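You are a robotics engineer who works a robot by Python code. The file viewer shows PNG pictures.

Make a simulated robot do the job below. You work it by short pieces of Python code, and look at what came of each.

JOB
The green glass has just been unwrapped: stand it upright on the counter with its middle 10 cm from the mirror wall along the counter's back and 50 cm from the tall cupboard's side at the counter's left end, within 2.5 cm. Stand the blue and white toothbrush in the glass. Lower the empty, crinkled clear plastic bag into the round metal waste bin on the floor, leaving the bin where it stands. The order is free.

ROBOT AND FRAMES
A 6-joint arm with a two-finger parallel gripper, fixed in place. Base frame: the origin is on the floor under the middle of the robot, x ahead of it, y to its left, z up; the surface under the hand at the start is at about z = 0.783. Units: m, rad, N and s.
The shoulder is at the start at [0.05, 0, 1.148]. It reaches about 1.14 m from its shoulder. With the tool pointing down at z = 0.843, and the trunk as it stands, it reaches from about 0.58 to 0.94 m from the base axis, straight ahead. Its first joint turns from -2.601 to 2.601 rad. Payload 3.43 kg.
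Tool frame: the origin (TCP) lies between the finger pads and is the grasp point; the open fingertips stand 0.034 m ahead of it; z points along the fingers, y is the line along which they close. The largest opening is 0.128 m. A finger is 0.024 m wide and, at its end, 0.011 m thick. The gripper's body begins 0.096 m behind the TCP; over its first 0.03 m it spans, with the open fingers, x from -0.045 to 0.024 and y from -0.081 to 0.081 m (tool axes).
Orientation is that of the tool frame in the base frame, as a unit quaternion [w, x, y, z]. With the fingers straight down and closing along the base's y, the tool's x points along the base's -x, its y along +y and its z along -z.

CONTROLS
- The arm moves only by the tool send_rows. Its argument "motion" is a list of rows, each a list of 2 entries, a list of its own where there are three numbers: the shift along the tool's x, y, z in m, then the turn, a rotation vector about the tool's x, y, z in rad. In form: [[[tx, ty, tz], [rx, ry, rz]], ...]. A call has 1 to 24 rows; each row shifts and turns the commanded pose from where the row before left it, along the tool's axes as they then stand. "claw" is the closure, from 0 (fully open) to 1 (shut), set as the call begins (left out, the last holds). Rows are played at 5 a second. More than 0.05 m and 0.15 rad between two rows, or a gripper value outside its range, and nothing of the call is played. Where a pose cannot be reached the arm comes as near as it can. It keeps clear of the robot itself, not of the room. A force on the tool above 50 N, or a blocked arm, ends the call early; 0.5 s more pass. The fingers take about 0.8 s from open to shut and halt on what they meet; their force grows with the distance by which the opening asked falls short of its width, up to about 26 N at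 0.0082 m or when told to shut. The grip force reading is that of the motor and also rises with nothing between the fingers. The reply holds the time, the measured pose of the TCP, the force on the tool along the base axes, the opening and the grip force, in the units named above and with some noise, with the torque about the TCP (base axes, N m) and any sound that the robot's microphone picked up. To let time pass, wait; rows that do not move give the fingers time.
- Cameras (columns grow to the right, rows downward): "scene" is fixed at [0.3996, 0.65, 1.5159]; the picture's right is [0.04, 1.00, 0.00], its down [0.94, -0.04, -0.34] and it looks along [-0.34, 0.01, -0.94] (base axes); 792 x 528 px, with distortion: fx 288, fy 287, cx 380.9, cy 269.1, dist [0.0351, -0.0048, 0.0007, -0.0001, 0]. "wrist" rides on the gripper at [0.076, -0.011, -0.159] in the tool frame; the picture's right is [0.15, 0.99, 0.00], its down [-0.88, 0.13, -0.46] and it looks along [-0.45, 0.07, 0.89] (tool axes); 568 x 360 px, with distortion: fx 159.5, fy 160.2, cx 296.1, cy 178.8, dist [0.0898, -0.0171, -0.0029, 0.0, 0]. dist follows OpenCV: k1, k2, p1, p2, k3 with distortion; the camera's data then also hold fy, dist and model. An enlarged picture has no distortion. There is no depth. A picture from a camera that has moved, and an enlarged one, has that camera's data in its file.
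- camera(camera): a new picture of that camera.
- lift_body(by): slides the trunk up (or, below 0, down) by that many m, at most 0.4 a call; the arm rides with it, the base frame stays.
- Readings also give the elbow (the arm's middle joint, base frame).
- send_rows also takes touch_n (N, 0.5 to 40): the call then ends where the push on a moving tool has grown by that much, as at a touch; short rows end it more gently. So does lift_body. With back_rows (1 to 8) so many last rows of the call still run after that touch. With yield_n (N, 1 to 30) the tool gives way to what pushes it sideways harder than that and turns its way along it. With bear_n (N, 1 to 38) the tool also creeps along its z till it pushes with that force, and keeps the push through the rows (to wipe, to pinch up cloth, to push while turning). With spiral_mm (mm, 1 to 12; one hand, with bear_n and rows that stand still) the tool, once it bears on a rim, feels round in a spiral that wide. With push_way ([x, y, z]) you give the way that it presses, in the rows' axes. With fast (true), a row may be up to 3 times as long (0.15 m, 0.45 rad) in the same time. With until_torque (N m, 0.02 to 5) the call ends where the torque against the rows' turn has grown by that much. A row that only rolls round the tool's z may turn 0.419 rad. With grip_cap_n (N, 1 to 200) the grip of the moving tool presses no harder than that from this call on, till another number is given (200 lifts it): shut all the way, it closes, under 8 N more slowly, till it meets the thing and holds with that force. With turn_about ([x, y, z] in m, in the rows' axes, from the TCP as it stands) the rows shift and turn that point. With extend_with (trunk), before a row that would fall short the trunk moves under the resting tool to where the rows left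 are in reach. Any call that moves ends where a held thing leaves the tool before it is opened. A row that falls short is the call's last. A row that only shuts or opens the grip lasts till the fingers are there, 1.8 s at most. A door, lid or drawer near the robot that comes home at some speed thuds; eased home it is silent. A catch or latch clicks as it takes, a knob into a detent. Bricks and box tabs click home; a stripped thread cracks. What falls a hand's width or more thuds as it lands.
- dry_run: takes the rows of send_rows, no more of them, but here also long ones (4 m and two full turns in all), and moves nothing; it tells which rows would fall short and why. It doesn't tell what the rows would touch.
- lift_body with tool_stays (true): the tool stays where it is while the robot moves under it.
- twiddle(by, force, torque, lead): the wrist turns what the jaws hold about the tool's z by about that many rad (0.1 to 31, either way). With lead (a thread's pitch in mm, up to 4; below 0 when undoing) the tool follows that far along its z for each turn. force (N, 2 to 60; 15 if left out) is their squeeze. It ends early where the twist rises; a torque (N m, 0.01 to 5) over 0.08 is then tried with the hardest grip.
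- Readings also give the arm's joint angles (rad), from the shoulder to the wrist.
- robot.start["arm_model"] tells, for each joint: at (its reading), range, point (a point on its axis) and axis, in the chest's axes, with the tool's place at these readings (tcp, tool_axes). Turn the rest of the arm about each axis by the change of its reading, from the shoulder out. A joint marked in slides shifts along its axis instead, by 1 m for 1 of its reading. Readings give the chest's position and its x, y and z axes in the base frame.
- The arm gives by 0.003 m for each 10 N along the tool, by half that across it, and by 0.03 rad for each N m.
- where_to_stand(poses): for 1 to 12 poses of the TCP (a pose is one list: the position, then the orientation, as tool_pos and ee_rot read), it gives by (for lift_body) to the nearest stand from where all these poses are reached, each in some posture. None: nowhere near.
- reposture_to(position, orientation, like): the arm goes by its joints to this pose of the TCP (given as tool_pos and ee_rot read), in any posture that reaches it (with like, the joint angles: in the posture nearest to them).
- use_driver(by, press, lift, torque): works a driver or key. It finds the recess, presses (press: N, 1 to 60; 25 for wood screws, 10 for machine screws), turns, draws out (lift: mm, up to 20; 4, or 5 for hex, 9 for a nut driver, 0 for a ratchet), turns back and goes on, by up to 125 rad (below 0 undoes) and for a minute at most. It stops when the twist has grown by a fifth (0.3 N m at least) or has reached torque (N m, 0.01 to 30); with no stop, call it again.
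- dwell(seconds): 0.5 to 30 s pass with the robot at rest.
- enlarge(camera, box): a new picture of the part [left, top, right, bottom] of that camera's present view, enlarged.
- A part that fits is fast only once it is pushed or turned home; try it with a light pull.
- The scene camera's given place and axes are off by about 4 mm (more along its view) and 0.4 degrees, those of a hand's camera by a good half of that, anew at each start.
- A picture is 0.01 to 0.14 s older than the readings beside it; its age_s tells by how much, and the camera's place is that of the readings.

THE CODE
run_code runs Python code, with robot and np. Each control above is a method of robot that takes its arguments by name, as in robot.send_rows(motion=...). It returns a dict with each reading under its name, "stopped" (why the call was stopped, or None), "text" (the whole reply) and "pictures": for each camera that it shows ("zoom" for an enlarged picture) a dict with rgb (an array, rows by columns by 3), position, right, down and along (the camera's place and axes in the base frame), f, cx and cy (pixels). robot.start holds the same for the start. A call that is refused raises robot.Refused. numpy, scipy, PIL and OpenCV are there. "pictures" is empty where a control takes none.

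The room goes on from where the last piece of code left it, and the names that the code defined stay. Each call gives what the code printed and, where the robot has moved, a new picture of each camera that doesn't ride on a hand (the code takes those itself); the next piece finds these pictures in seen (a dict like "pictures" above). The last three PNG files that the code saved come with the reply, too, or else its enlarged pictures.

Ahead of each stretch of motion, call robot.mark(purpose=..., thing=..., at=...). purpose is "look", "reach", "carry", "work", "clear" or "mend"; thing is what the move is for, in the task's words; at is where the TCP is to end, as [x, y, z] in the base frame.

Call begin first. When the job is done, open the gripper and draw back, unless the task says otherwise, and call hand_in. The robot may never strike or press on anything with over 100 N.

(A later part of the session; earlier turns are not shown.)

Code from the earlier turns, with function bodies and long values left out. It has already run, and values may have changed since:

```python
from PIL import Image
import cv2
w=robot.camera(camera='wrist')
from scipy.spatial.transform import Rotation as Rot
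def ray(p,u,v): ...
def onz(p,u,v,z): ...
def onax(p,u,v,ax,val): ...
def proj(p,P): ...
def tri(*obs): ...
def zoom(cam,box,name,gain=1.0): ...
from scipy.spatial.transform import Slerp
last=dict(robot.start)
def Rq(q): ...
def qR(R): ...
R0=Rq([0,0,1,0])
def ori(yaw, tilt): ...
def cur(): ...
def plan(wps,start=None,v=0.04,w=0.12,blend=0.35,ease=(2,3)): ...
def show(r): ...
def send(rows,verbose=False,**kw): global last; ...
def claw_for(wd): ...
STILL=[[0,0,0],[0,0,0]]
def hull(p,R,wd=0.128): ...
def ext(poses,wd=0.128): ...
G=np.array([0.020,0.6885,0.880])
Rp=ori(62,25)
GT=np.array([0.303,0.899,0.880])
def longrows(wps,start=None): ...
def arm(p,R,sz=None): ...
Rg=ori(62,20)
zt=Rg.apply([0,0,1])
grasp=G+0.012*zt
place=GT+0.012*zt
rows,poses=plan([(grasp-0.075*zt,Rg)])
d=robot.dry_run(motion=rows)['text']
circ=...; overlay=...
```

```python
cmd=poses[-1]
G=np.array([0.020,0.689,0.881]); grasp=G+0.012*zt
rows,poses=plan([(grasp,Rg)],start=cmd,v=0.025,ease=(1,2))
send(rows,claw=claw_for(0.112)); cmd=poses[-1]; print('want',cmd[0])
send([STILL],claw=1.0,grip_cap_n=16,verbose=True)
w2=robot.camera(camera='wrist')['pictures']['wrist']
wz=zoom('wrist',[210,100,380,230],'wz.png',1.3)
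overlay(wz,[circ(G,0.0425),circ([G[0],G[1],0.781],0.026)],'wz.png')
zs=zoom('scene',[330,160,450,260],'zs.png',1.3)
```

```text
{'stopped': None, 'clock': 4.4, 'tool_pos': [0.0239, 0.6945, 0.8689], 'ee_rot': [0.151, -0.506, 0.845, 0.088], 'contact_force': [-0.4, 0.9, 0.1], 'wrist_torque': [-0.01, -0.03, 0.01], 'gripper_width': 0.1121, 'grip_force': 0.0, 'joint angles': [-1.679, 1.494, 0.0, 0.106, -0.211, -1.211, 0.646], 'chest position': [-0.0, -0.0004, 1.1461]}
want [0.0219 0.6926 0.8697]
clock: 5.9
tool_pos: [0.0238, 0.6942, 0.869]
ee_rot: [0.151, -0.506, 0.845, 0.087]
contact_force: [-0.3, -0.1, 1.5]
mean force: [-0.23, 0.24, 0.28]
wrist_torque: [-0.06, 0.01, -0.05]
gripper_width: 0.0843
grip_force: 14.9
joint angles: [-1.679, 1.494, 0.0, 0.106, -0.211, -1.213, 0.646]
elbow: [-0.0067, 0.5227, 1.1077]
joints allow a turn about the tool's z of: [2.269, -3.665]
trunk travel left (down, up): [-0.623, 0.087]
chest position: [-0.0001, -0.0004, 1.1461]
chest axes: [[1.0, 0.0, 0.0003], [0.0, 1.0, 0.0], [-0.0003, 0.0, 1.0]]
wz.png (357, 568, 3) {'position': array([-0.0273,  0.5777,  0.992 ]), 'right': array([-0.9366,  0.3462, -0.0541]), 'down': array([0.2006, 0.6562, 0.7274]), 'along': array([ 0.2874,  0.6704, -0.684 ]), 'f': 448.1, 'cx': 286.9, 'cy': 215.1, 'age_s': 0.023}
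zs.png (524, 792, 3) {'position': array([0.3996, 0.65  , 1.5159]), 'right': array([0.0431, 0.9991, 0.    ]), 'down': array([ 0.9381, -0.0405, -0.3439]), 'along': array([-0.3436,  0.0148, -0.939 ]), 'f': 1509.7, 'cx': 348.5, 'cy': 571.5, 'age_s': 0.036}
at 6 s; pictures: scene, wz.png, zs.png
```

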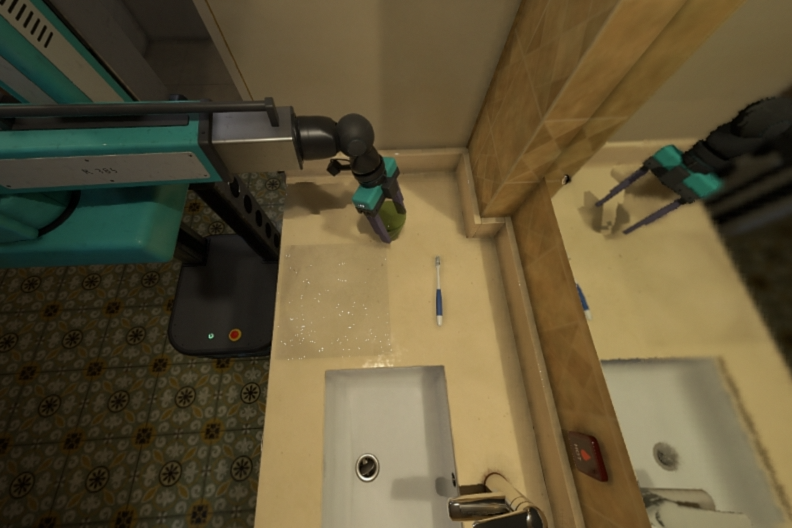

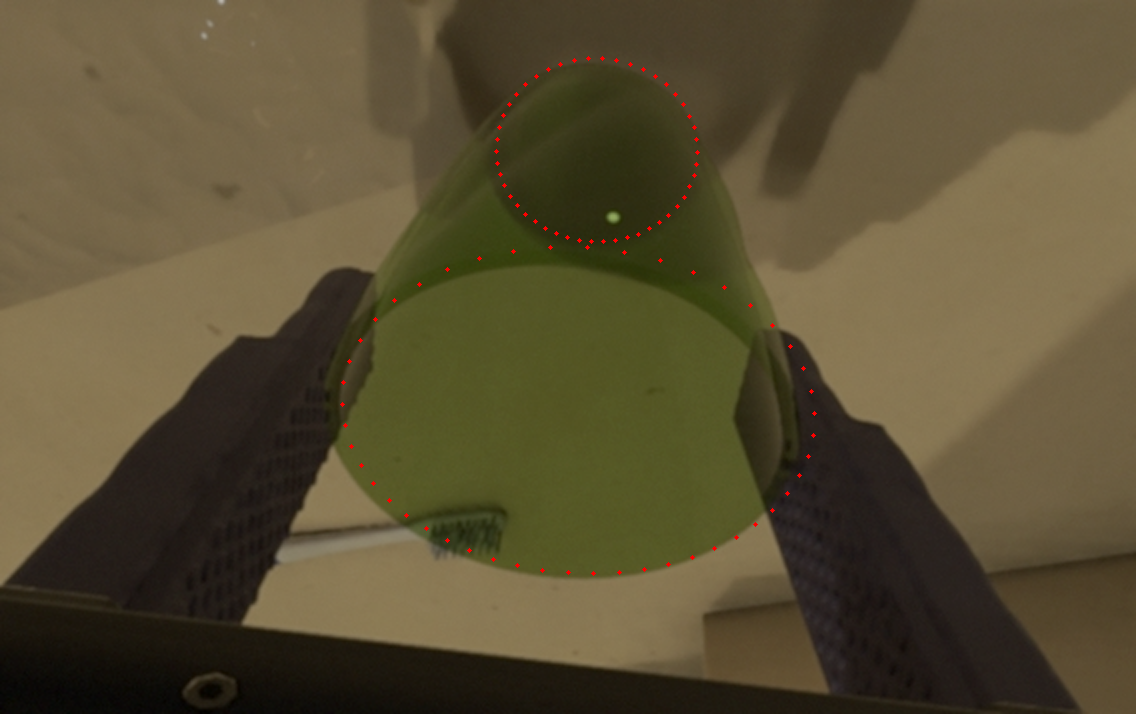

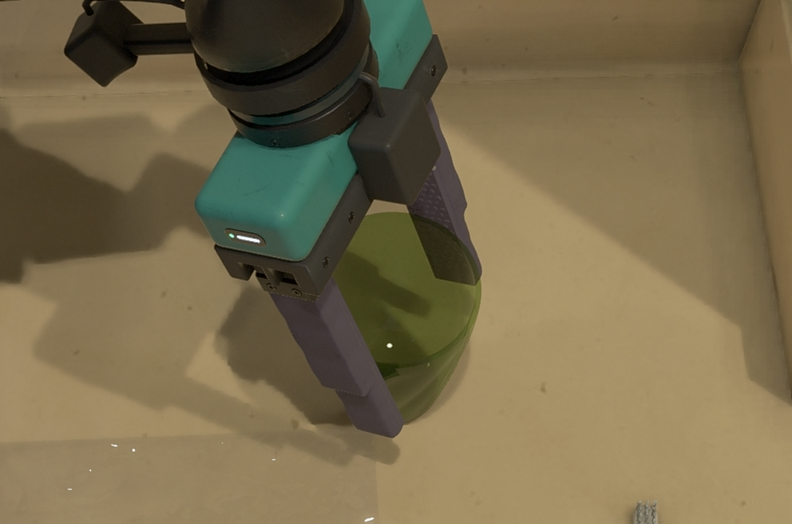

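```python
p,R=cur(); place=np.array([0.304,0.904,0.869])
rows,poses=plan([(p+[0.005,0.005,0.065],Rg),(place+[-0.01,-0.008,0.065],Rg),(place+[0,0,0.012],Rg)],v=0.035,blend=0.6)
d=robot.dry_run(motion=rows)['text']; print(len(rows),d); ext(poses,0.085)
if d.startswith('every'):
    robot.mark(purpose='carry',thing='green glass',at=[float(x) for x in place])
    send(rows); print('want',poses[-1][0])
    w3=robot.camera(camera='wrist')['pictures']['wrist']
    Image.fromarray(w3['rgb']).resize((1136,720),Image.LANCZOS).save('w.png')
    wz=zoom('wrist',[210,100,380,230],'wz.png',1.3)
    Gn=cur()[0]+np.array([0.022,0.689,0.881])-p; print(Gn)
    overlay(wz,[circ(Gn,0.0425),circ(Gn-[0,0,0.1],0.026)],'wz.png')
    zs=zoom('scene',[420,270,560,380],'zs.png',1.3)
```

```text
16 every row is in reach
min [-0.0918  0.5363  0.8437] max [0.3835 0.9523 1.2142]
 max y beside pillar 0.8078416044825002
{'stopped': 'stopped in row 7: the held thing left the tool; the commanded pose is now the measured one', 'clock': 7.9, 'tool_pos': [0.1261, 0.7723, 0.934], 'ee_rot': [0.145, -0.509, 0.843, 0.093], 'contact_force': [0.9, 0.0, -0.3], 'wrist_torque': [0.01, 0.01, -0.01], 'gripper_width': 0.0675, 'grip_force': 0.4, 'joint angles': [-1.513, 1.597, 0.0, 0.178, -0.138, -1.279, 0.445], 'chest position': [0.0002, -0.0002, 1.1461]}
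want [0.304 0.904 0.881]
wz.png (357, 568, 3) {'position': array([0.079 , 0.6533, 1.0578]), 'right': array([-0.9409,  0.3363, -0.0413]), 'down': array([0.2016, 0.6536, 0.7295]), 'along': array([ 0.2723,  0.678 , -0.6827]), 'f': 448.1, 'cx': 286.9, 'cy': 215.1, 'age_s': 0.034}
[0.1243 0.7671 0.946 ]
zs.png (524, 792, 3) {'position': array([0.3996, 0.65  , 1.5159]), 'right': array([0.0431, 0.9991, 0.    ]), 'down': array([ 0.9381, -0.0405, -0.3439]), 'along': array([-0.3436,  0.0148, -0.939 ]), 'f': 1374.1, 'cx': -118.8, 'cy': -3.9, 'age_s': 0.045}
at 9 s; pictures: scene, w.png, wz.png, zs.png
```

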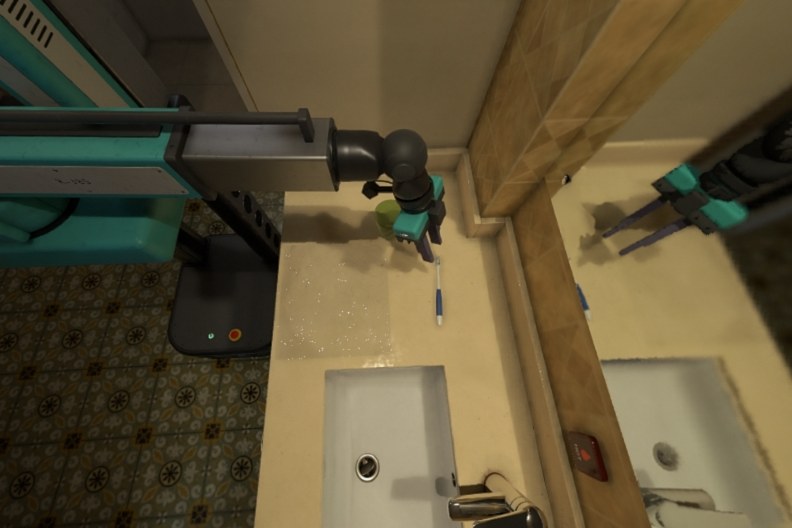

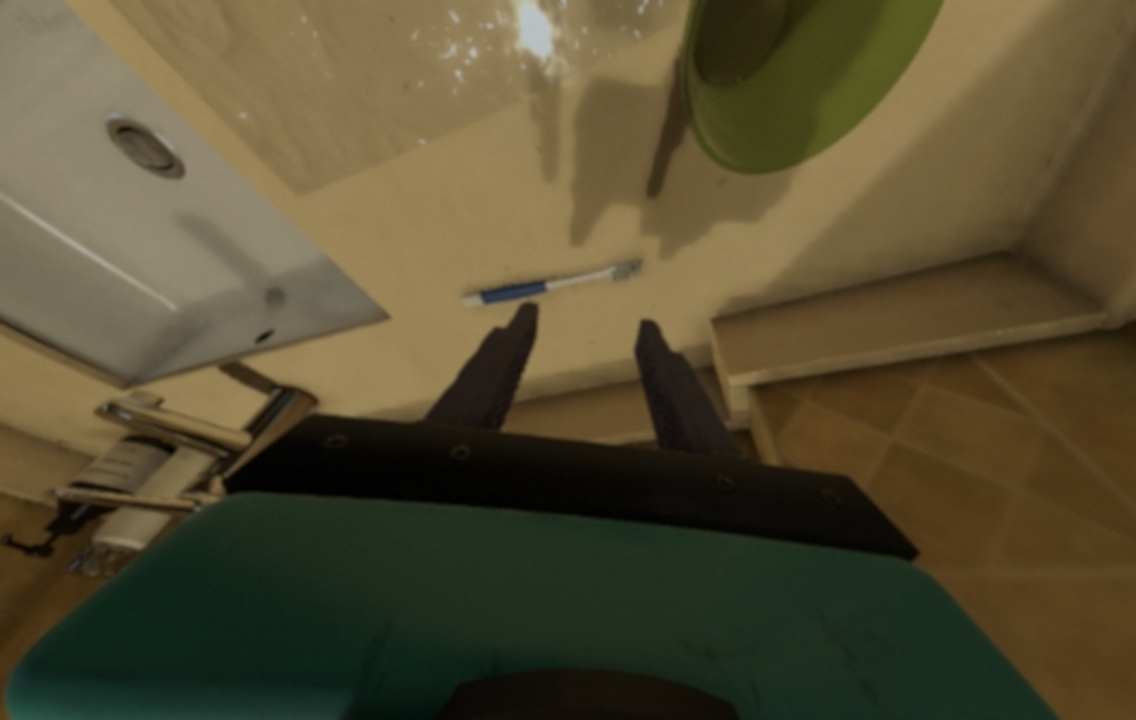

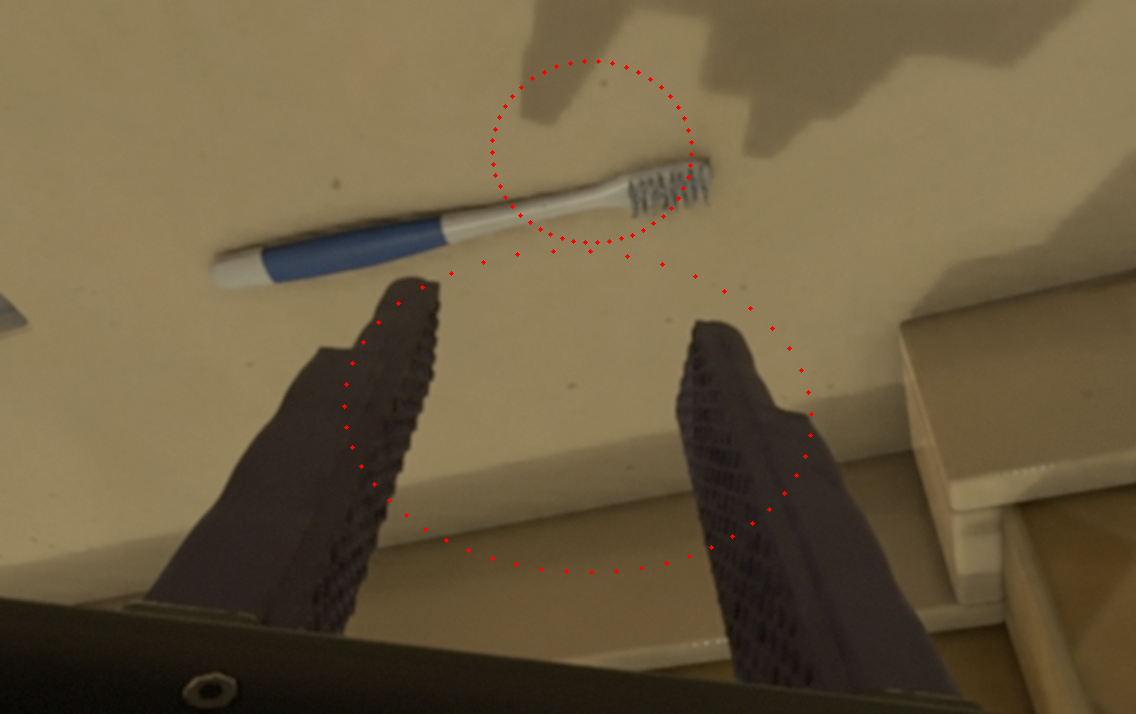

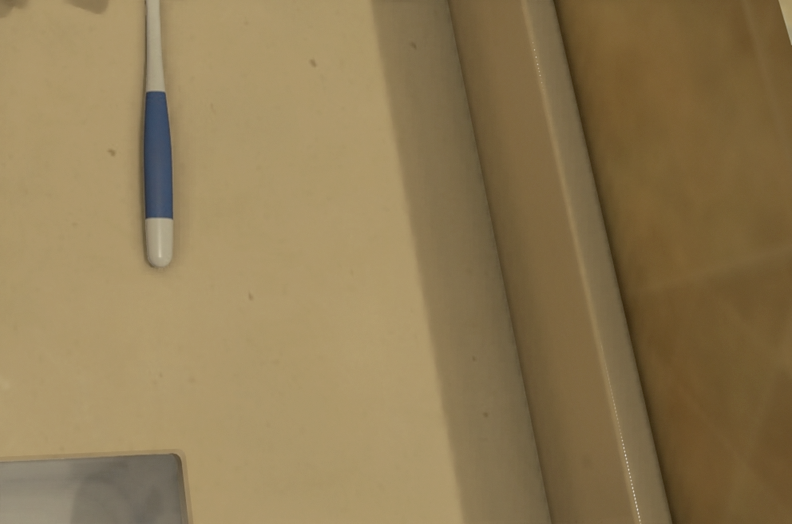

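```python
print(last['text'])
zb2=zoom('scene',[350,185,450,255],'zb.png',1.4)
overlay(zb2,[circ(G,0.0425),circ([G[0],G[1],0.781],0.026)],'zb.png',1.4)
wz=zoom('wrist',[320,0,490,110],'wz.png',1.3)
overlay(wz,[circ(G,0.0425),circ([G[0],G[1],0.781],0.026)],'wz.png')
wz3=zoom('wrist',[290,140,390,240],'wz3.png',2.2)
```

```text
clock: 7.9
tool_pos: [0.1261, 0.7723, 0.934]
ee_rot: [0.145, -0.509, 0.843, 0.093]
contact_force: [0.9, 0.0, -0.3]
wrist_torque: [0.01, 0.01, -0.01]
gripper_width: 0.0675
grip_force: 0.4
joint angles: [-1.513, 1.597, 0.0, 0.178, -0.138, -1.279, 0.445]
elbow: [0.0864, 0.5981, 1.162]
joints allow a turn about the tool's z of: [2.443, -3.316]
trunk travel left (down, up): [-0.623, 0.087]
chest position: [0.0002, -0.0002, 1.1461]
chest axes: [[1.0, 0.0, 0.0], [0.0, 1.0, -0.0002], [0.0, 0.0002, 1.0]]
stopped in row 7: the held thing left the tool; the commanded pose is now the measured one
zb.png (524, 792, 3) {'position': array([0.3996, 0.65  , 1.5159]), 'right': array([0.0431, 0.9991, 0.    ]), 'down': array([ 0.9381, -0.0405, -0.3439]), 'along': array([-0.3436,  0.0148, -0.939 ]), 'f': 2153.9, 'cx': 253.3, 'cy': 629.3, 'age_s': 0.044}
wz.png (357, 568, 3) {'position': array([0.0793, 0.6534, 1.0585]), 'right': array([-0.9408,  0.3364, -0.0424]), 'down': array([0.2008, 0.6534, 0.7299]), 'along': array([ 0.2732,  0.6782, -0.6822]), 'f': 559.6, 'cx': -65.8, 'cy': 574.9, 'age_s': 0.031}
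wz3.png (357, 568, 3) {'position': array([0.0793, 0.6534, 1.0585]), 'right': array([-0.9408,  0.3364, -0.0424]), 'down': array([0.2008, 0.6534, 0.7299]), 'along': array([ 0.2732,  0.6782, -0.6822]), 'f': 577.2, 'cx': 129.8, 'cy': 138.8, 'age_s': 0.031}
at 10 s; pictures: zb.png, wz.png, wz3.png
```

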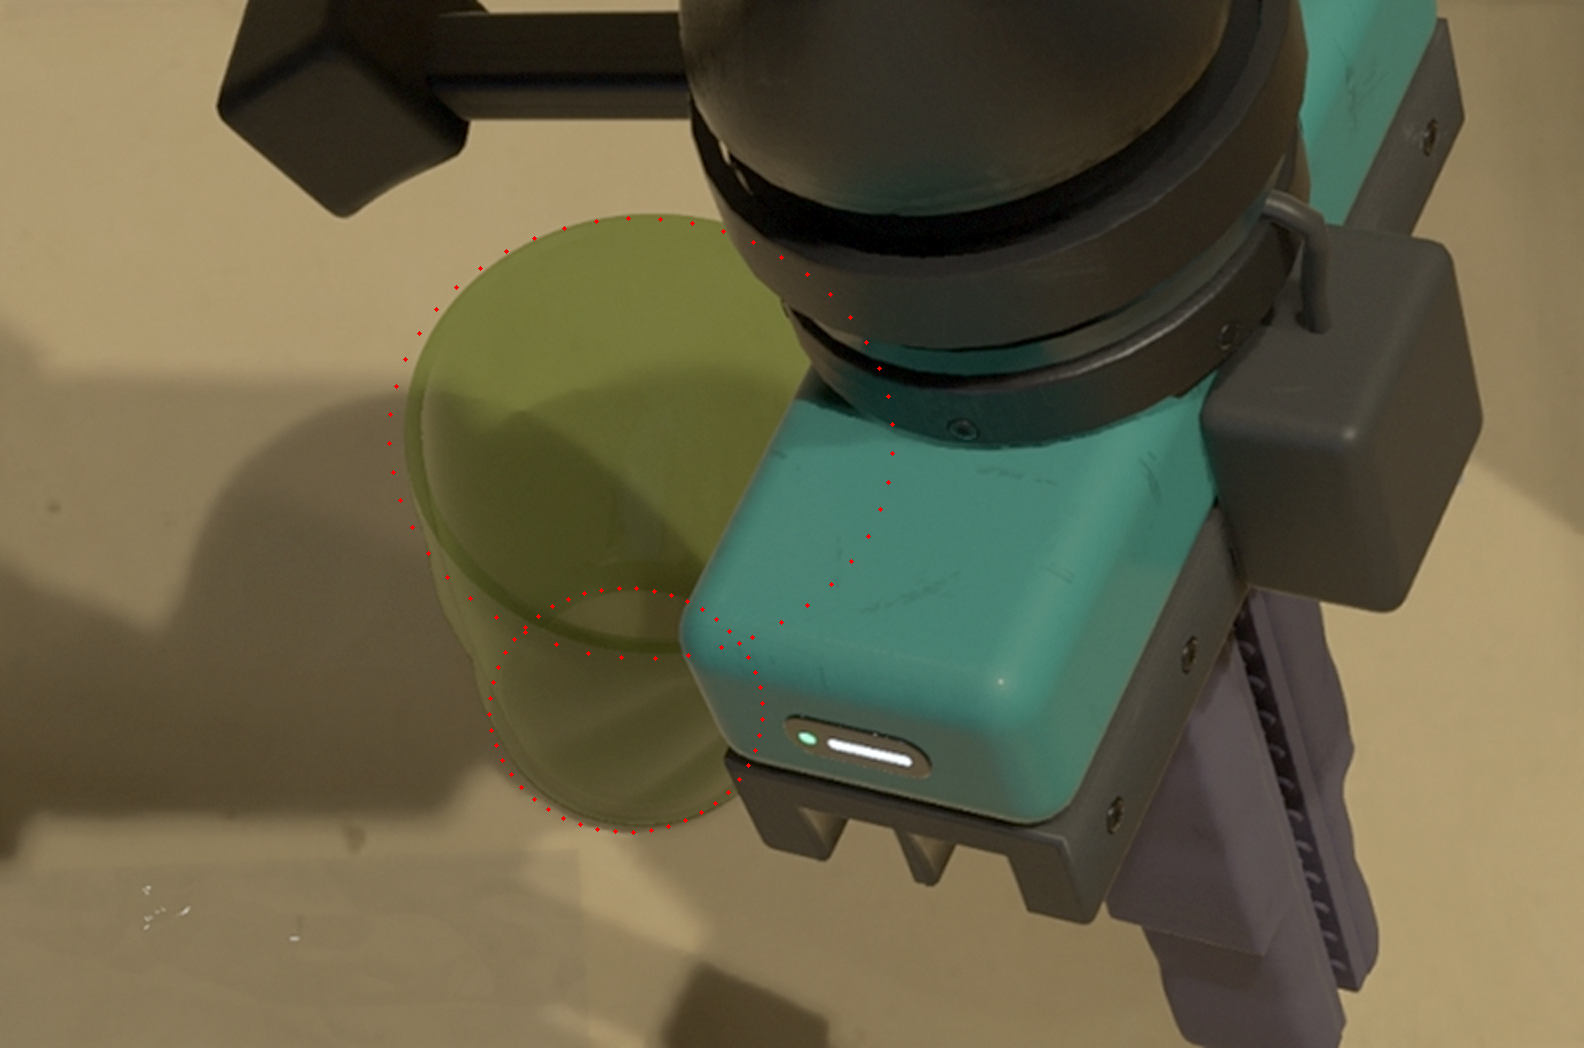

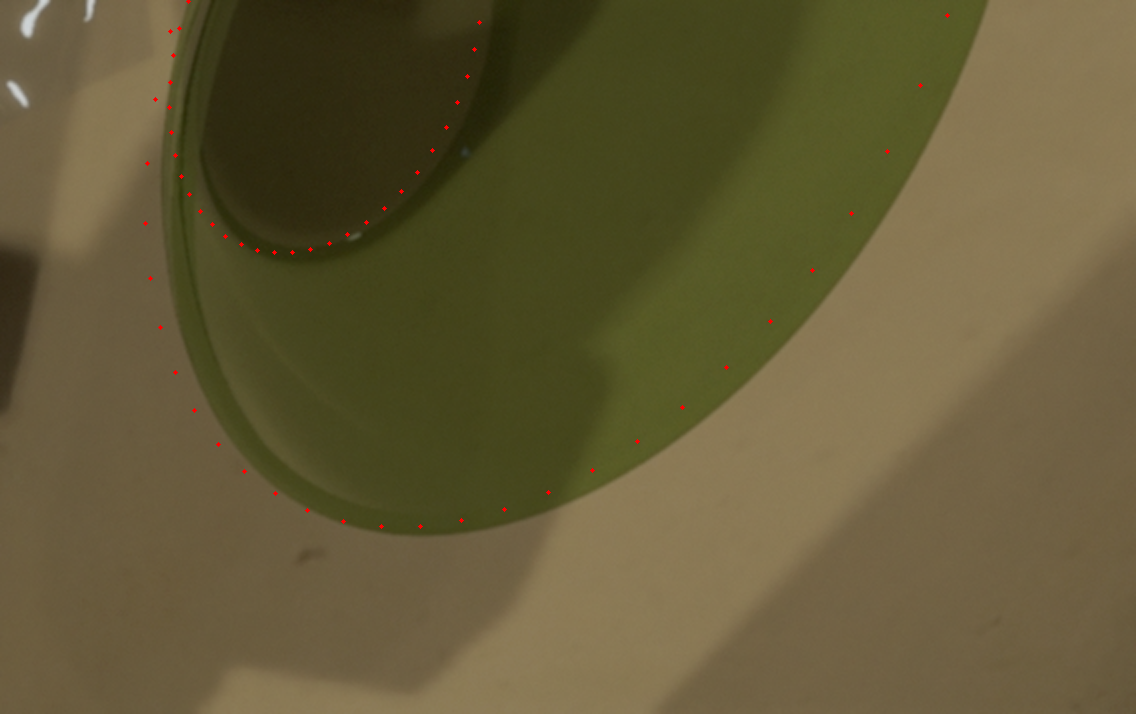

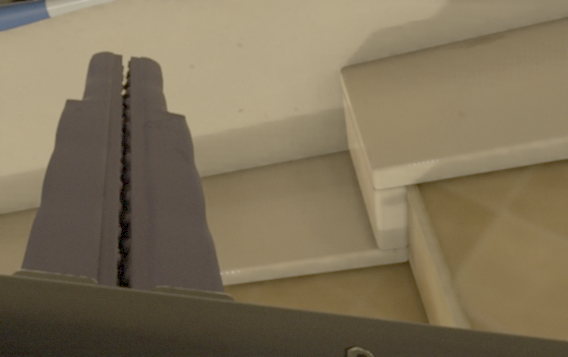

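```python
G=np.array([0.0188,0.6915,0.881])
last=robot.camera(camera='wrist') if 'tool_pos' in w and False else last
Rg=ori(98,45); grasp=G+[0,0,-0.043]
rows,poses=plan([(G+[0,0.004,0.052],Rg),(G+[0,0.001,0.015],Rg)],v=0.03,w=0.11,blend=0.6)
print([arm(*q)['ext'] for q in poses],arm(grasp,Rg))
rows2,poses2=plan([(grasp,Rg)],start=poses[-1],v=0.025)
d=robot.dry_run(motion=rows+rows2)['text']; print(len(rows),d); ext(poses+poses2)
if d.startswith('every'):
    rows,poses=plan([(G+[0,0.004,0.052],Rg),(grasp,Rg)],v=0.028,w=0.11,blend=0.35)
    for q,r in poses: print(q,np.degrees((r.inv()*Rg).magnitude()).round(1))
    robot.mark(purpose='mend',thing='green glass',at=[float(x) for x in grasp])
    send(rows,claw=0.0,grip_cap_n=200); print('want',grasp)
    wz=zoom('wrist',[200,100,390,250],'wz.png',1.3)
    overlay(wz,[circ(G,0.0425),circ([G[0],G[1],0.781],0.026)],'wz.png')
    zs=zoom('scene',[330,160,450,260],'zs.png',1.3)
```

```text
[np.float64(0.169), np.float64(0.151), np.float64(0.123), np.float64(0.097), np.float64(0.073), np.float64(0.05), np.float64(0.028), np.float64(0.01), np.float64(0.005), np.float64(0.005), np.float64(0.006)] {'j1': np.float64(-1.585), 'el': np.float64(-14.5), 'ext': np.float64(0.016), 'j5': np.float64(0.54)}
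11 every row is in reach
min [-0.0626  0.4535  0.8055] max [0.2023 0.8228 1.214 ]
 max y beside pillar 0.8143277596116375
[0.121  0.7687 0.934 ] 41.3
[0.1108 0.7614 0.9339] 37.2
[0.0956 0.7504 0.9337] 31.0
[0.0803 0.7395 0.9336] 24.8
[0.065  0.7286 0.9334] 18.7
[0.0498 0.7177 0.9333] 12.5
[0.0346 0.7068 0.9329] 6.4
[0.0237 0.6986 0.9251] 2.0
[0.019  0.6945 0.9061] 0.1
[0.0188 0.6932 0.879 ] 0.0
[0.0188 0.6924 0.8585] 0.0
[0.0188 0.6918 0.8448] 0.0
[0.0188 0.6915 0.838 ] 0.0
{'stopped': None, 'clock': 13.1, 'tool_pos': [0.0192, 0.692, 0.8389], 'ee_rot': [-0.253, 0.697, -0.605, -0.289], 'contact_force': [0.6, 0.5, 0.4], 'wrist_torque': [-0.03, 0.01, -0.01], 'gripper_width': 0.1277, 'grip_force': 0.0, 'joint angles': [-1.583, 1.316, 0.0, 0.016, 0.175, -0.539, -0.241], 'chest position': [-0.0, -0.0004, 1.1461]}
want [0.0188 0.6915 0.838 ]
wz.png (357, 568, 3) {'position': array([0.053 , 0.5274, 0.8967]), 'right': array([-0.9648, -0.2405, -0.1066]), 'down': array([-0.1733,  0.2767,  0.9452]), 'along': array([-0.1979,  0.9304, -0.3087]), 'f': 388.8, 'cx': 286.4, 'cy': 186.7, 'age_s': 0.035}
zs.png (524, 792, 3) {'position': array([0.3996, 0.65  , 1.5159]), 'right': array([0.0431, 0.9991, 0.    ]), 'down': array([ 0.9381, -0.0405, -0.3439]), 'along': array([-0.3436,  0.0148, -0.939 ]), 'f': 1509.7, 'cx': 348.5, 'cy': 571.5, 'age_s': 0.048}
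at 13 s; pictures: scene, wz.png, zs.png
```

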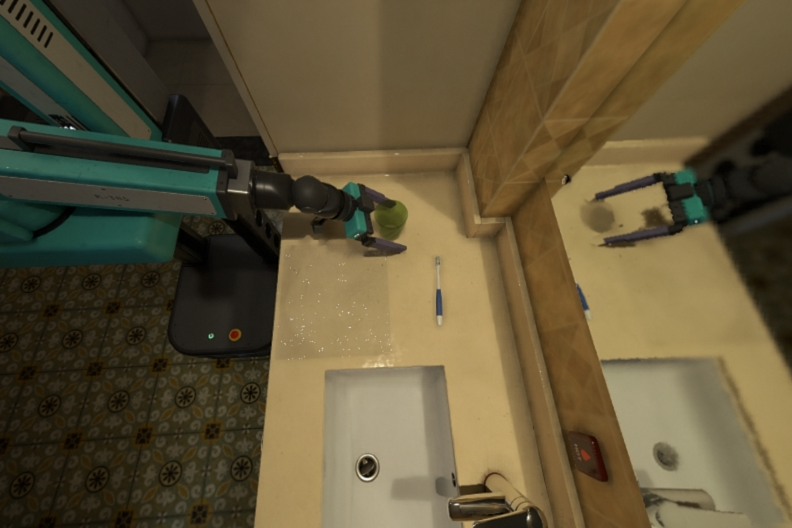

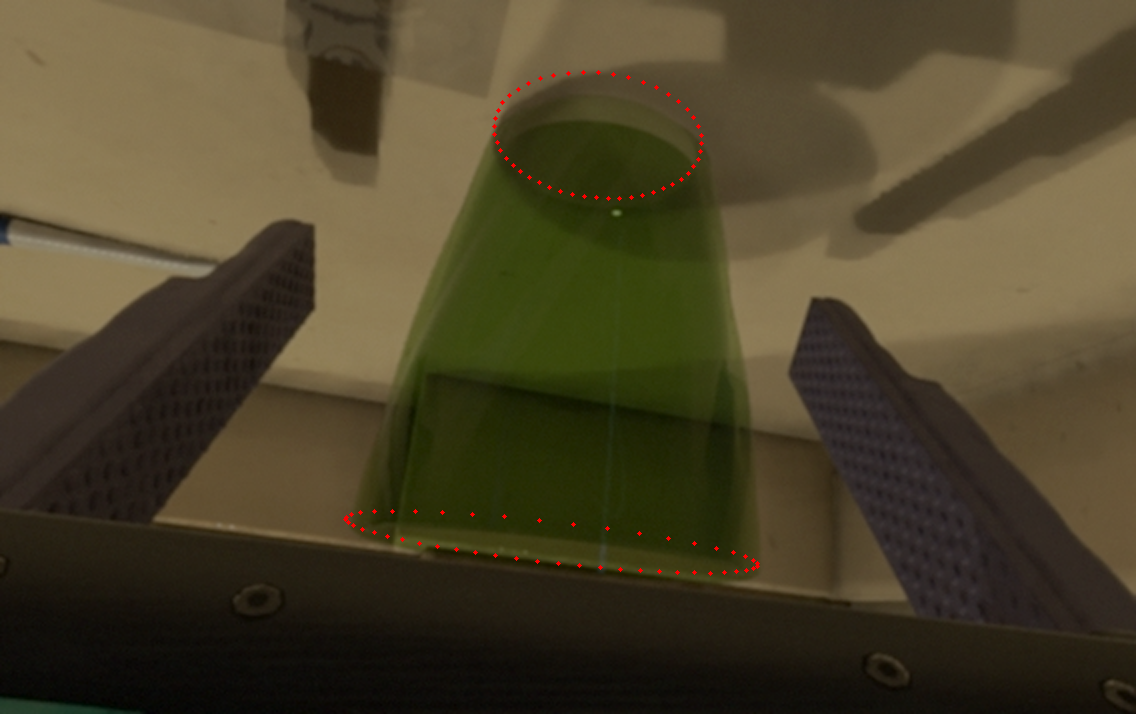

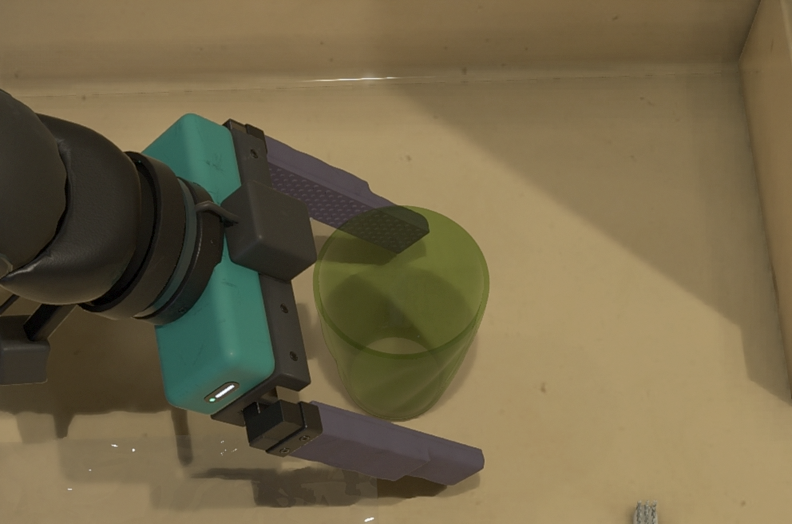

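```python
send([STILL],claw=1.0,verbose=True)
pg,_=cur()
wz=zoom('wrist',[200,100,390,250],'wz.png',1.3)
overlay(wz,[circ(G,0.0425),circ([G[0],G[1],0.781],0.026)],'wz.png')
place=np.array([0.303,0.900,pg[2]])
robot.mark(purpose='carry',thing='green glass',at=[float(x) for x in place])
rows,poses=plan([(pg+[0,0,0.022],Rg)],v=0.008,ease=(2,0))
send(rows,verbose=True)
wz=zoom('wrist',[200,100,390,250],'wz2.png',1.3)
Gn=G+cur()[0]-pg
overlay(wz,[circ(Gn,0.0425),circ(Gn-[0,0,0.1],0.026)],'wz2.png')
```

```text
clock: 14.6
tool_pos: [0.0195, 0.6921, 0.8371]
ee_rot: [-0.253, 0.698, -0.605, -0.287]
contact_force: [0.6, -0.2, 0.4]
mean force: [-0.08, 0.2, 0.05]
wrist_torque: [0.02, -0.07, 0.01]
gripper_width: 0.0786
grip_force: 25.5
joint angles: [-1.585, 1.314, 0.0, 0.017, 0.166, -0.538, -0.237]
elbow: [0.0409, 0.4236, 1.036]
joints allow a turn about the tool's z of: [3.142, -2.793]
trunk travel left (down, up): [-0.623, 0.087]
chest position: [0.0001, -0.0004, 1.1461]
chest axes: [[1.0, 0.0, 0.0002], [0.0, 1.0, 0.0], [-0.0002, 0.0, 1.0]]
wz.png (357, 568, 3) {'position': array([0.0526, 0.5276, 0.8962]), 'right': array([-0.9643, -0.2406, -0.1109]), 'down': array([-0.1776,  0.2768,  0.9444]), 'along': array([-0.1966,  0.9303, -0.3097]), 'f': 388.8, 'cx': 286.4, 'cy': 186.7, 'age_s': 0.03}
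clock: 15.8
tool_pos: [0.0192, 0.6909, 0.8601]
ee_rot: [-0.251, 0.697, -0.606, -0.29]
contact_force: [-0.5, -0.6, -1.7]
wrist_torque: [0.05, -0.02, 0.02]
gripper_width: 0.0786
grip_force: 26.1
joint angles: [-1.583, 1.356, 0.0, 0.01, 0.169, -0.579, -0.232]
elbow: [0.0445, 0.4213, 1.056]
joints allow a turn about the tool's z of: [3.142, -2.793]
trunk travel left (down, up): [-0.623, 0.087]
chest position: [0.0001, -0.0002, 1.1461]
chest axes: [[1.0, 0.0, 0.0002], [0.0, 1.0, -0.0002], [-0.0002, 0.0002, 1.0]]
wz2.png (357, 568, 3) {'position': array([0.0545, 0.5266, 0.9191]), 'right': array([-0.9653, -0.2414, -0.1004]), 'down': array([-0.1678,  0.2777,  0.9459]), 'along': array([-0.2005,  0.9299, -0.3085]), 'f': 388.8, 'cx': 286.4, 'cy': 186.7, 'age_s': 0.048}
at 16 s; pictures: scene, wz.png, wz2.png
```

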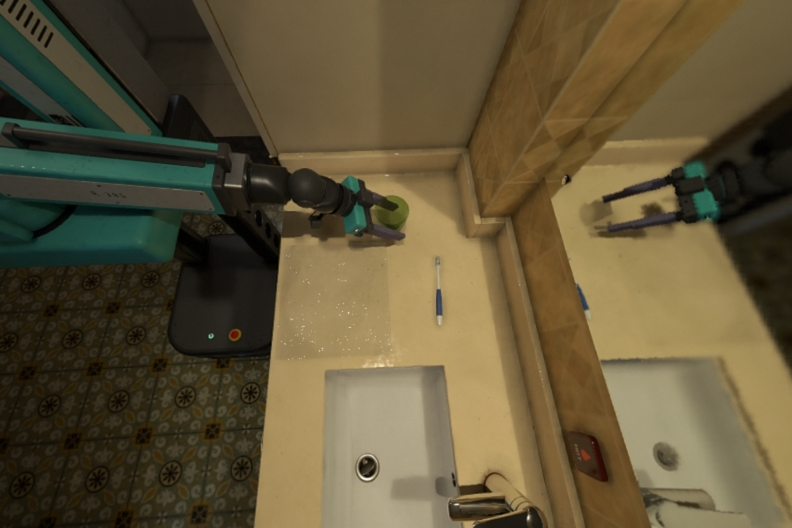

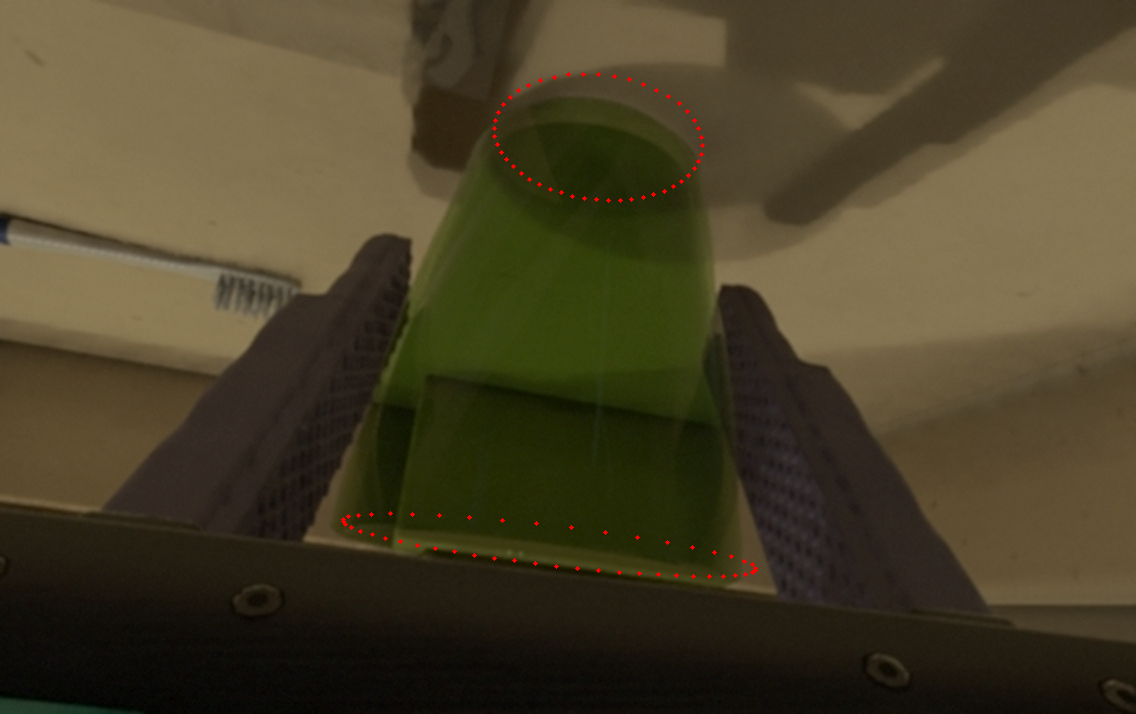

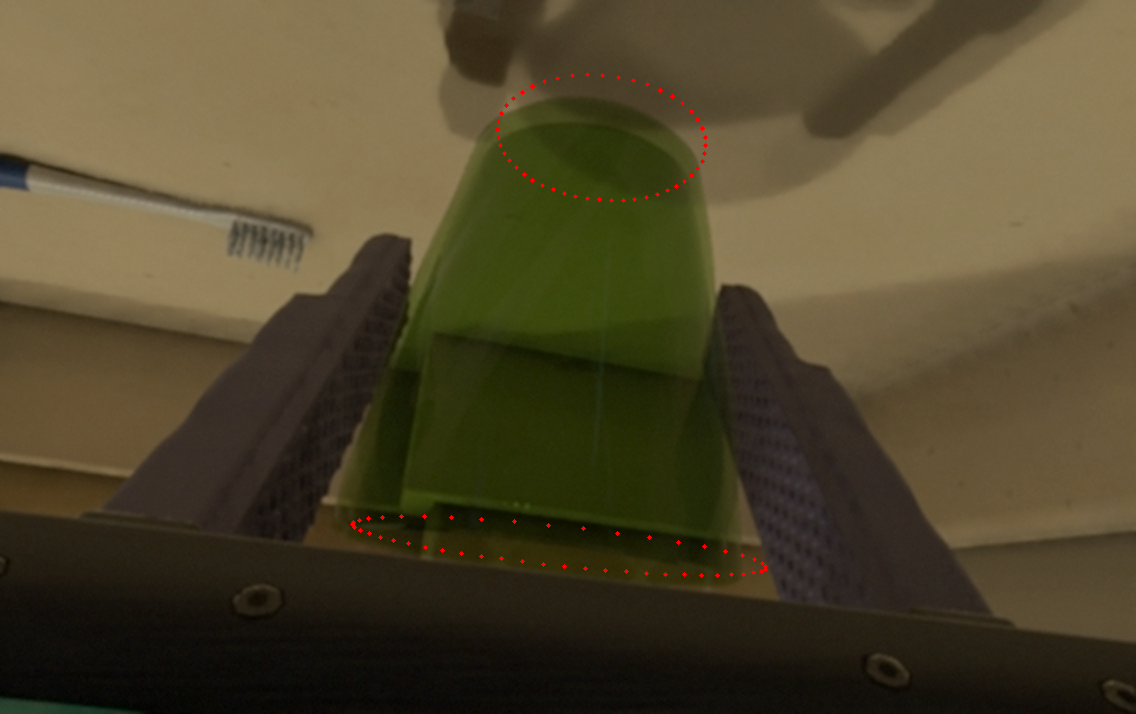

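```python
p,R=cur(); Rp=ori(80,45)
rows,poses=plan([(p+[0.012,0.012,0.035],Rg),(place+[-0.008,-0.006,0.058],Rp),(place+[0,0,0.010],Rp)],v=0.028,blend=0.7)
d=robot.dry_run(motion=rows)['text']; print(len(rows),d); ext(poses,0.085)
if d.startswith('every'):
    send(rows); print('want',poses[-1][0])
    w3=robot.camera(camera='wrist')['pictures']['wrist']
    Image.fromarray(w3['rgb']).resize((1136,720),Image.LANCZOS).save('w.png')
    wz=zoom('wrist',[200,100,390,250],'wz.png',1.3)
    Gn=cur()[0]+[0,0,0.044]; print(Gn)
    overlay(wz,[circ(Gn,0.0425),circ(Gn-[0,0,0.1],0.026)],'wz.png')
    zs=zoom('scene',[420,270,560,380],'zs.png',1.3)
    overlay(zs,[circ(Gn,0.0425),circ(Gn-[0,0,0.1],0.026)],'zs.png')
```

```text
18 every row is in reach
min [-0.0571  0.4554  0.8146] max [0.3804 0.9413 1.1284]
 max y beside pillar 0.788263687992599
{'stopped': None, 'clock': 19.8, 'tool_pos': [0.3019, 0.9005, 0.8449], 'ee_rot': [0.292, -0.593, 0.708, 0.248], 'contact_force': [0.4, 0.5, -1.9], 'wrist_torque': [-0.03, 0.0, 0.01], 'gripper_width': 0.0786, 'grip_force': 25.8, 'joint angles': [-1.274, 1.403, 0.0, 0.253, 0.152, -0.628, -0.206], 'chest position': [0.0002, -0.0001, 1.1461]}
want [0.303  0.9    0.8471]
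wz.png (357, 568, 3) {'position': array([0.2851, 0.7345, 0.9042]), 'right': array([-0.9926,  0.071 , -0.0979]), 'down': array([-0.0705,  0.3186,  0.9453]), 'along': array([ 0.0983,  0.9452, -0.3112]), 'f': 388.8, 'cx': 286.4, 'cy': 186.7, 'age_s': 0.033}
[0.3019 0.9005 0.8889]
zs.png (524, 792, 3) {'position': array([0.3996, 0.65  , 1.5159]), 'right': array([0.0431, 0.9991, 0.    ]), 'down': array([ 0.9381, -0.0405, -0.3439]), 'along': array([-0.3436,  0.0148, -0.939 ]), 'f': 1374.1, 'cx': -118.8, 'cy': -3.9, 'age_s': 0.046}
at 20 s; pictures: scene, w.png, wz.png, zs.png
```

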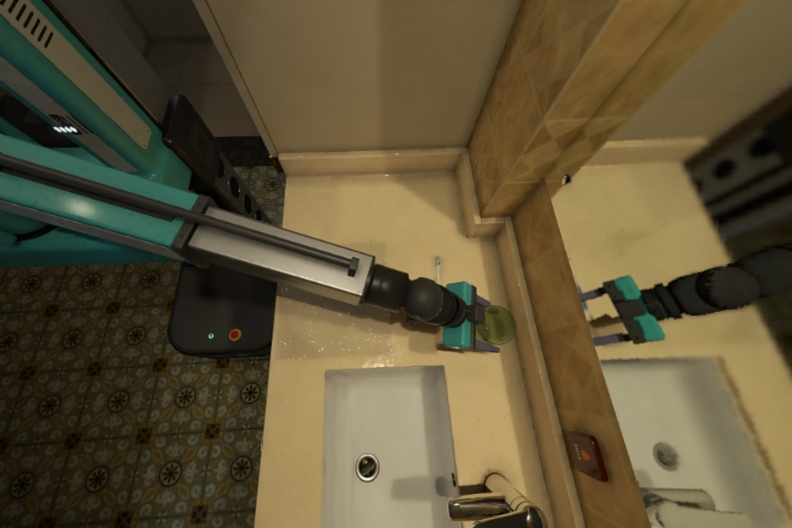

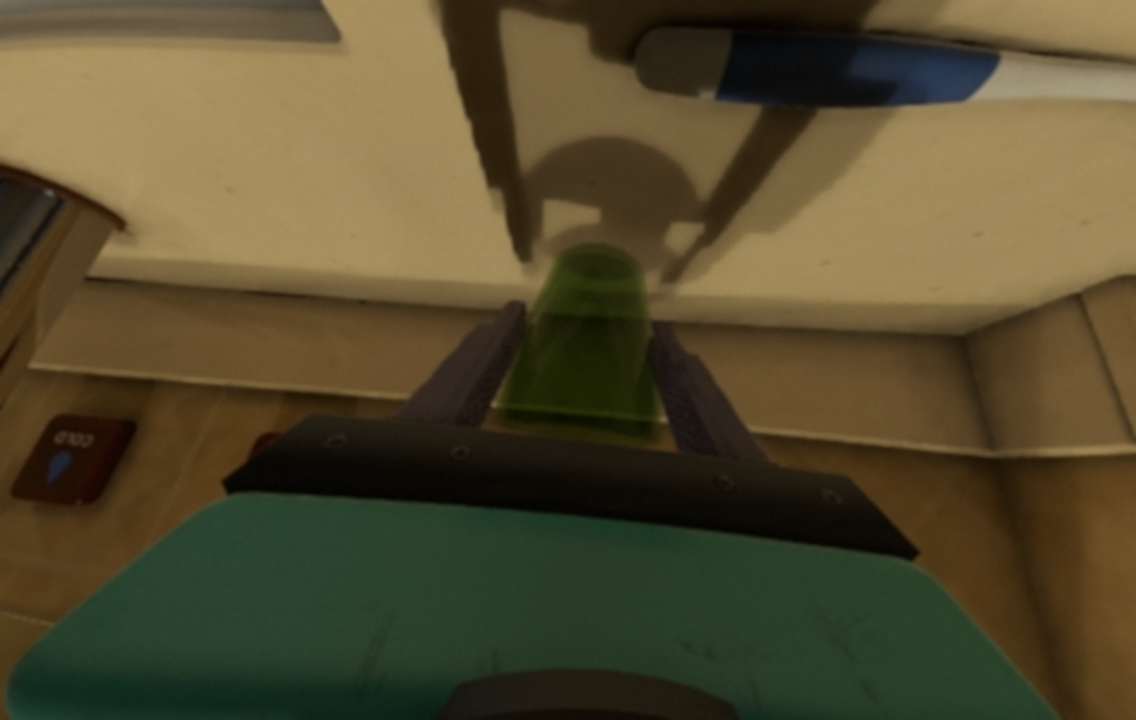

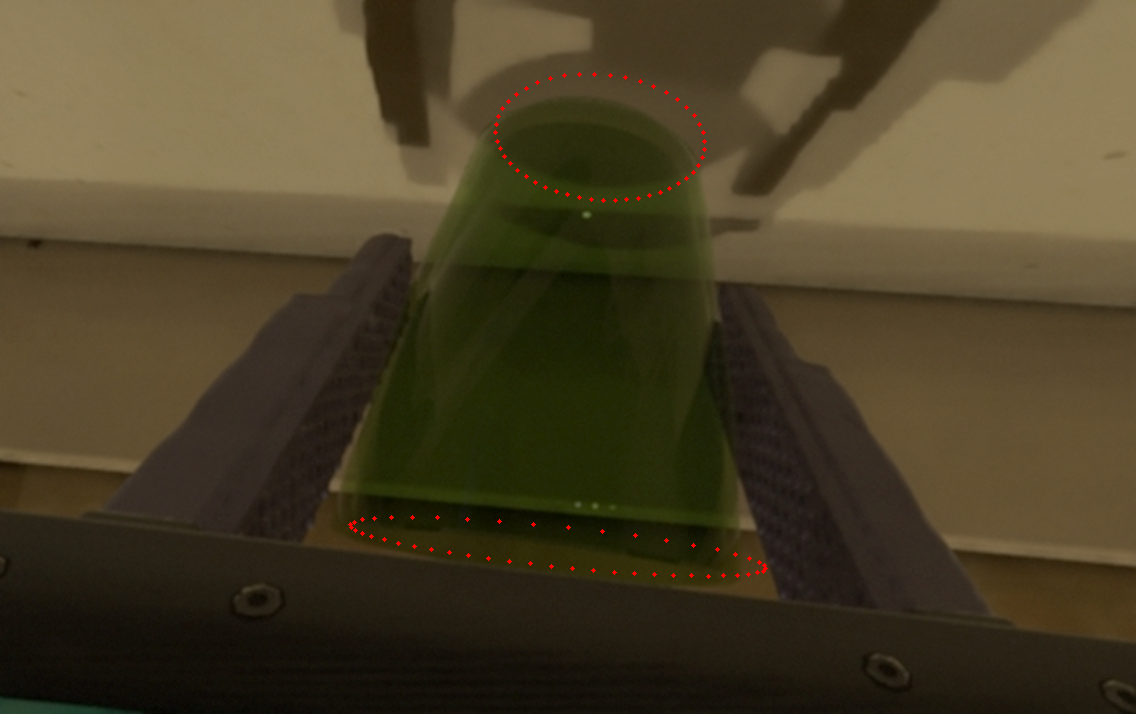

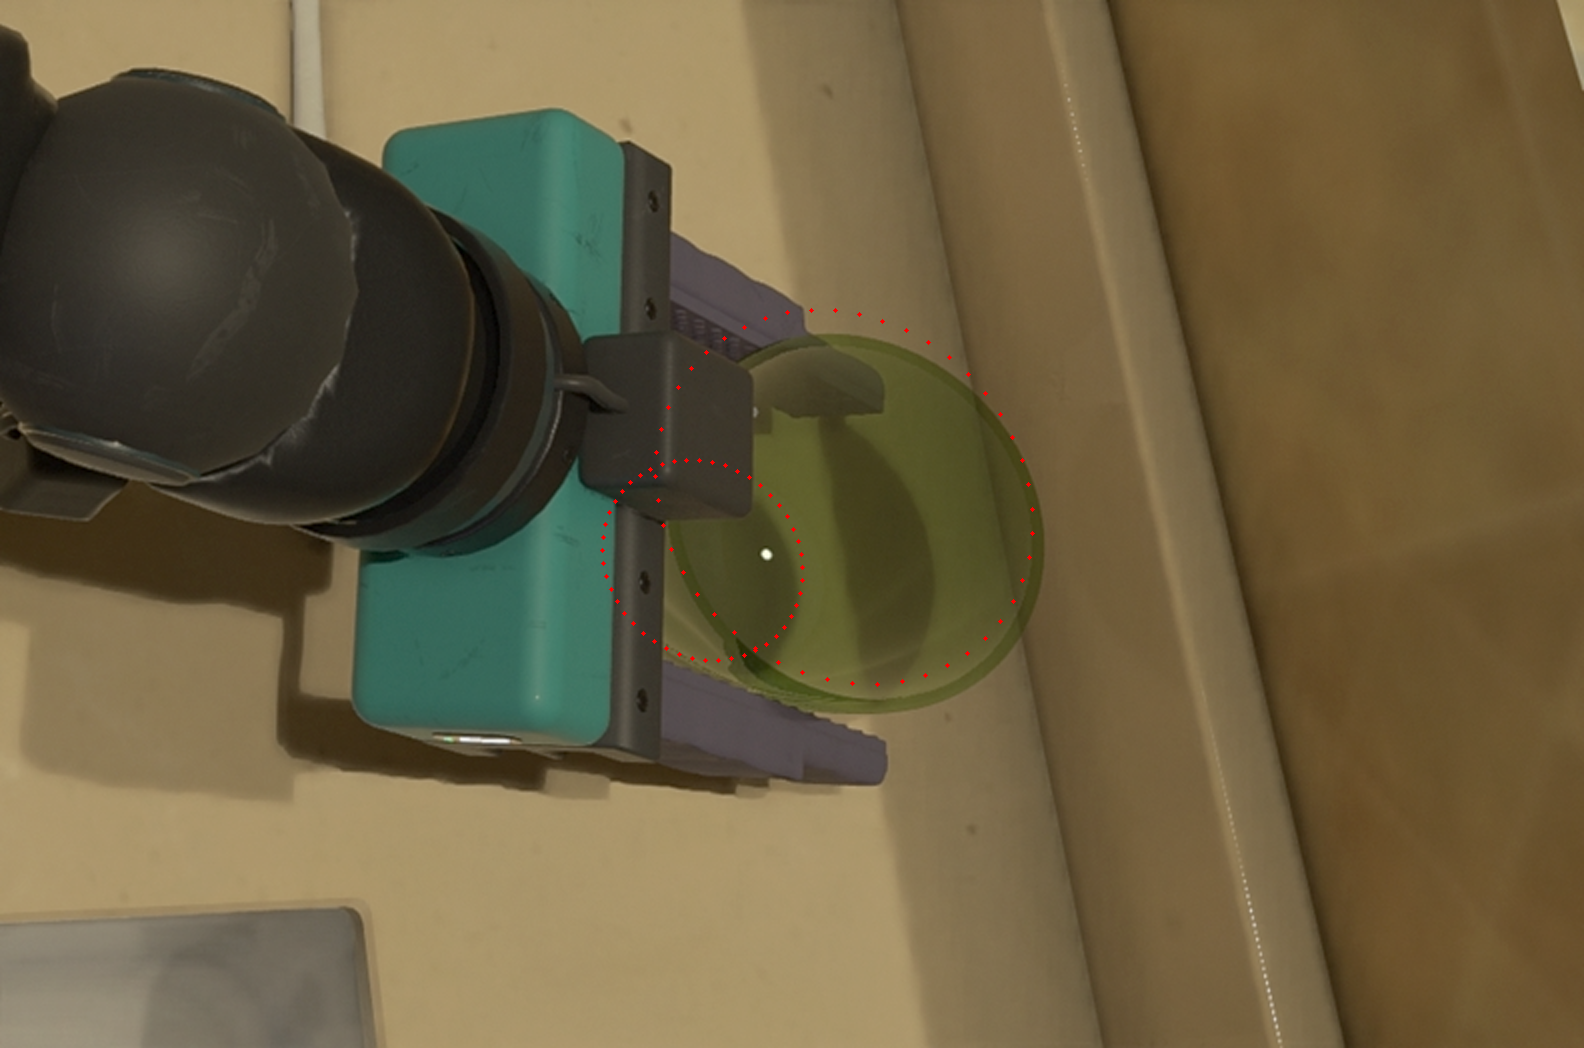

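```python
p,R=cur()
rows=longrows([(p+[-0.002,-0.001,-0.004],R),(p+[-0.003,-0.001,-0.007],R),(p+[-0.003,-0.001,-0.009],R),(p+[-0.003,-0.001,-0.0105],R)])
send(rows,touch_n=3,verbose=True)
wz=zoom('wrist',[240,100,360,180],'wz.png',1.5)
```

```text
clock: 21.3
tool_pos: [0.2999, 0.8998, 0.8388]
ee_rot: [0.292, -0.593, 0.708, 0.246]
contact_force: [-0.6, -0.5, 0.8]
wrist_torque: [-0.05, -0.05, 0.01]
gripper_width: 0.0786
grip_force: 26.4
joint angles: [-1.278, 1.395, 0.0, 0.253, 0.147, -0.618, -0.202]
elbow: [0.2423, 0.6328, 1.0296]
joints allow a turn about the tool's z of: [3.142, -2.793]
trunk travel left (down, up): [-0.623, 0.087]
chest position: [0.0001, -0.0004, 1.1461]
chest axes: [[1.0, 0.0, 0.0002], [0.0, 1.0, 0.0], [-0.0002, 0.0, 1.0]]
stopped in row 4: the force on the tool changed by as much as was asked; the commanded pose now lies on the row's line, as far along as the tool got
wz.png (357, 568, 3) {'position': array([0.2827, 0.7328, 0.8969]), 'right': array([-0.9923,  0.0711, -0.1016]), 'down': array([-0.0738,  0.3194,  0.9448]), 'along': array([ 0.0995,  0.945 , -0.3117]), 'f': 732.3, 'cx': 266.7, 'cy': 351.6, 'age_s': 0.027}
at 21 s; pictures: scene, wz.png
```

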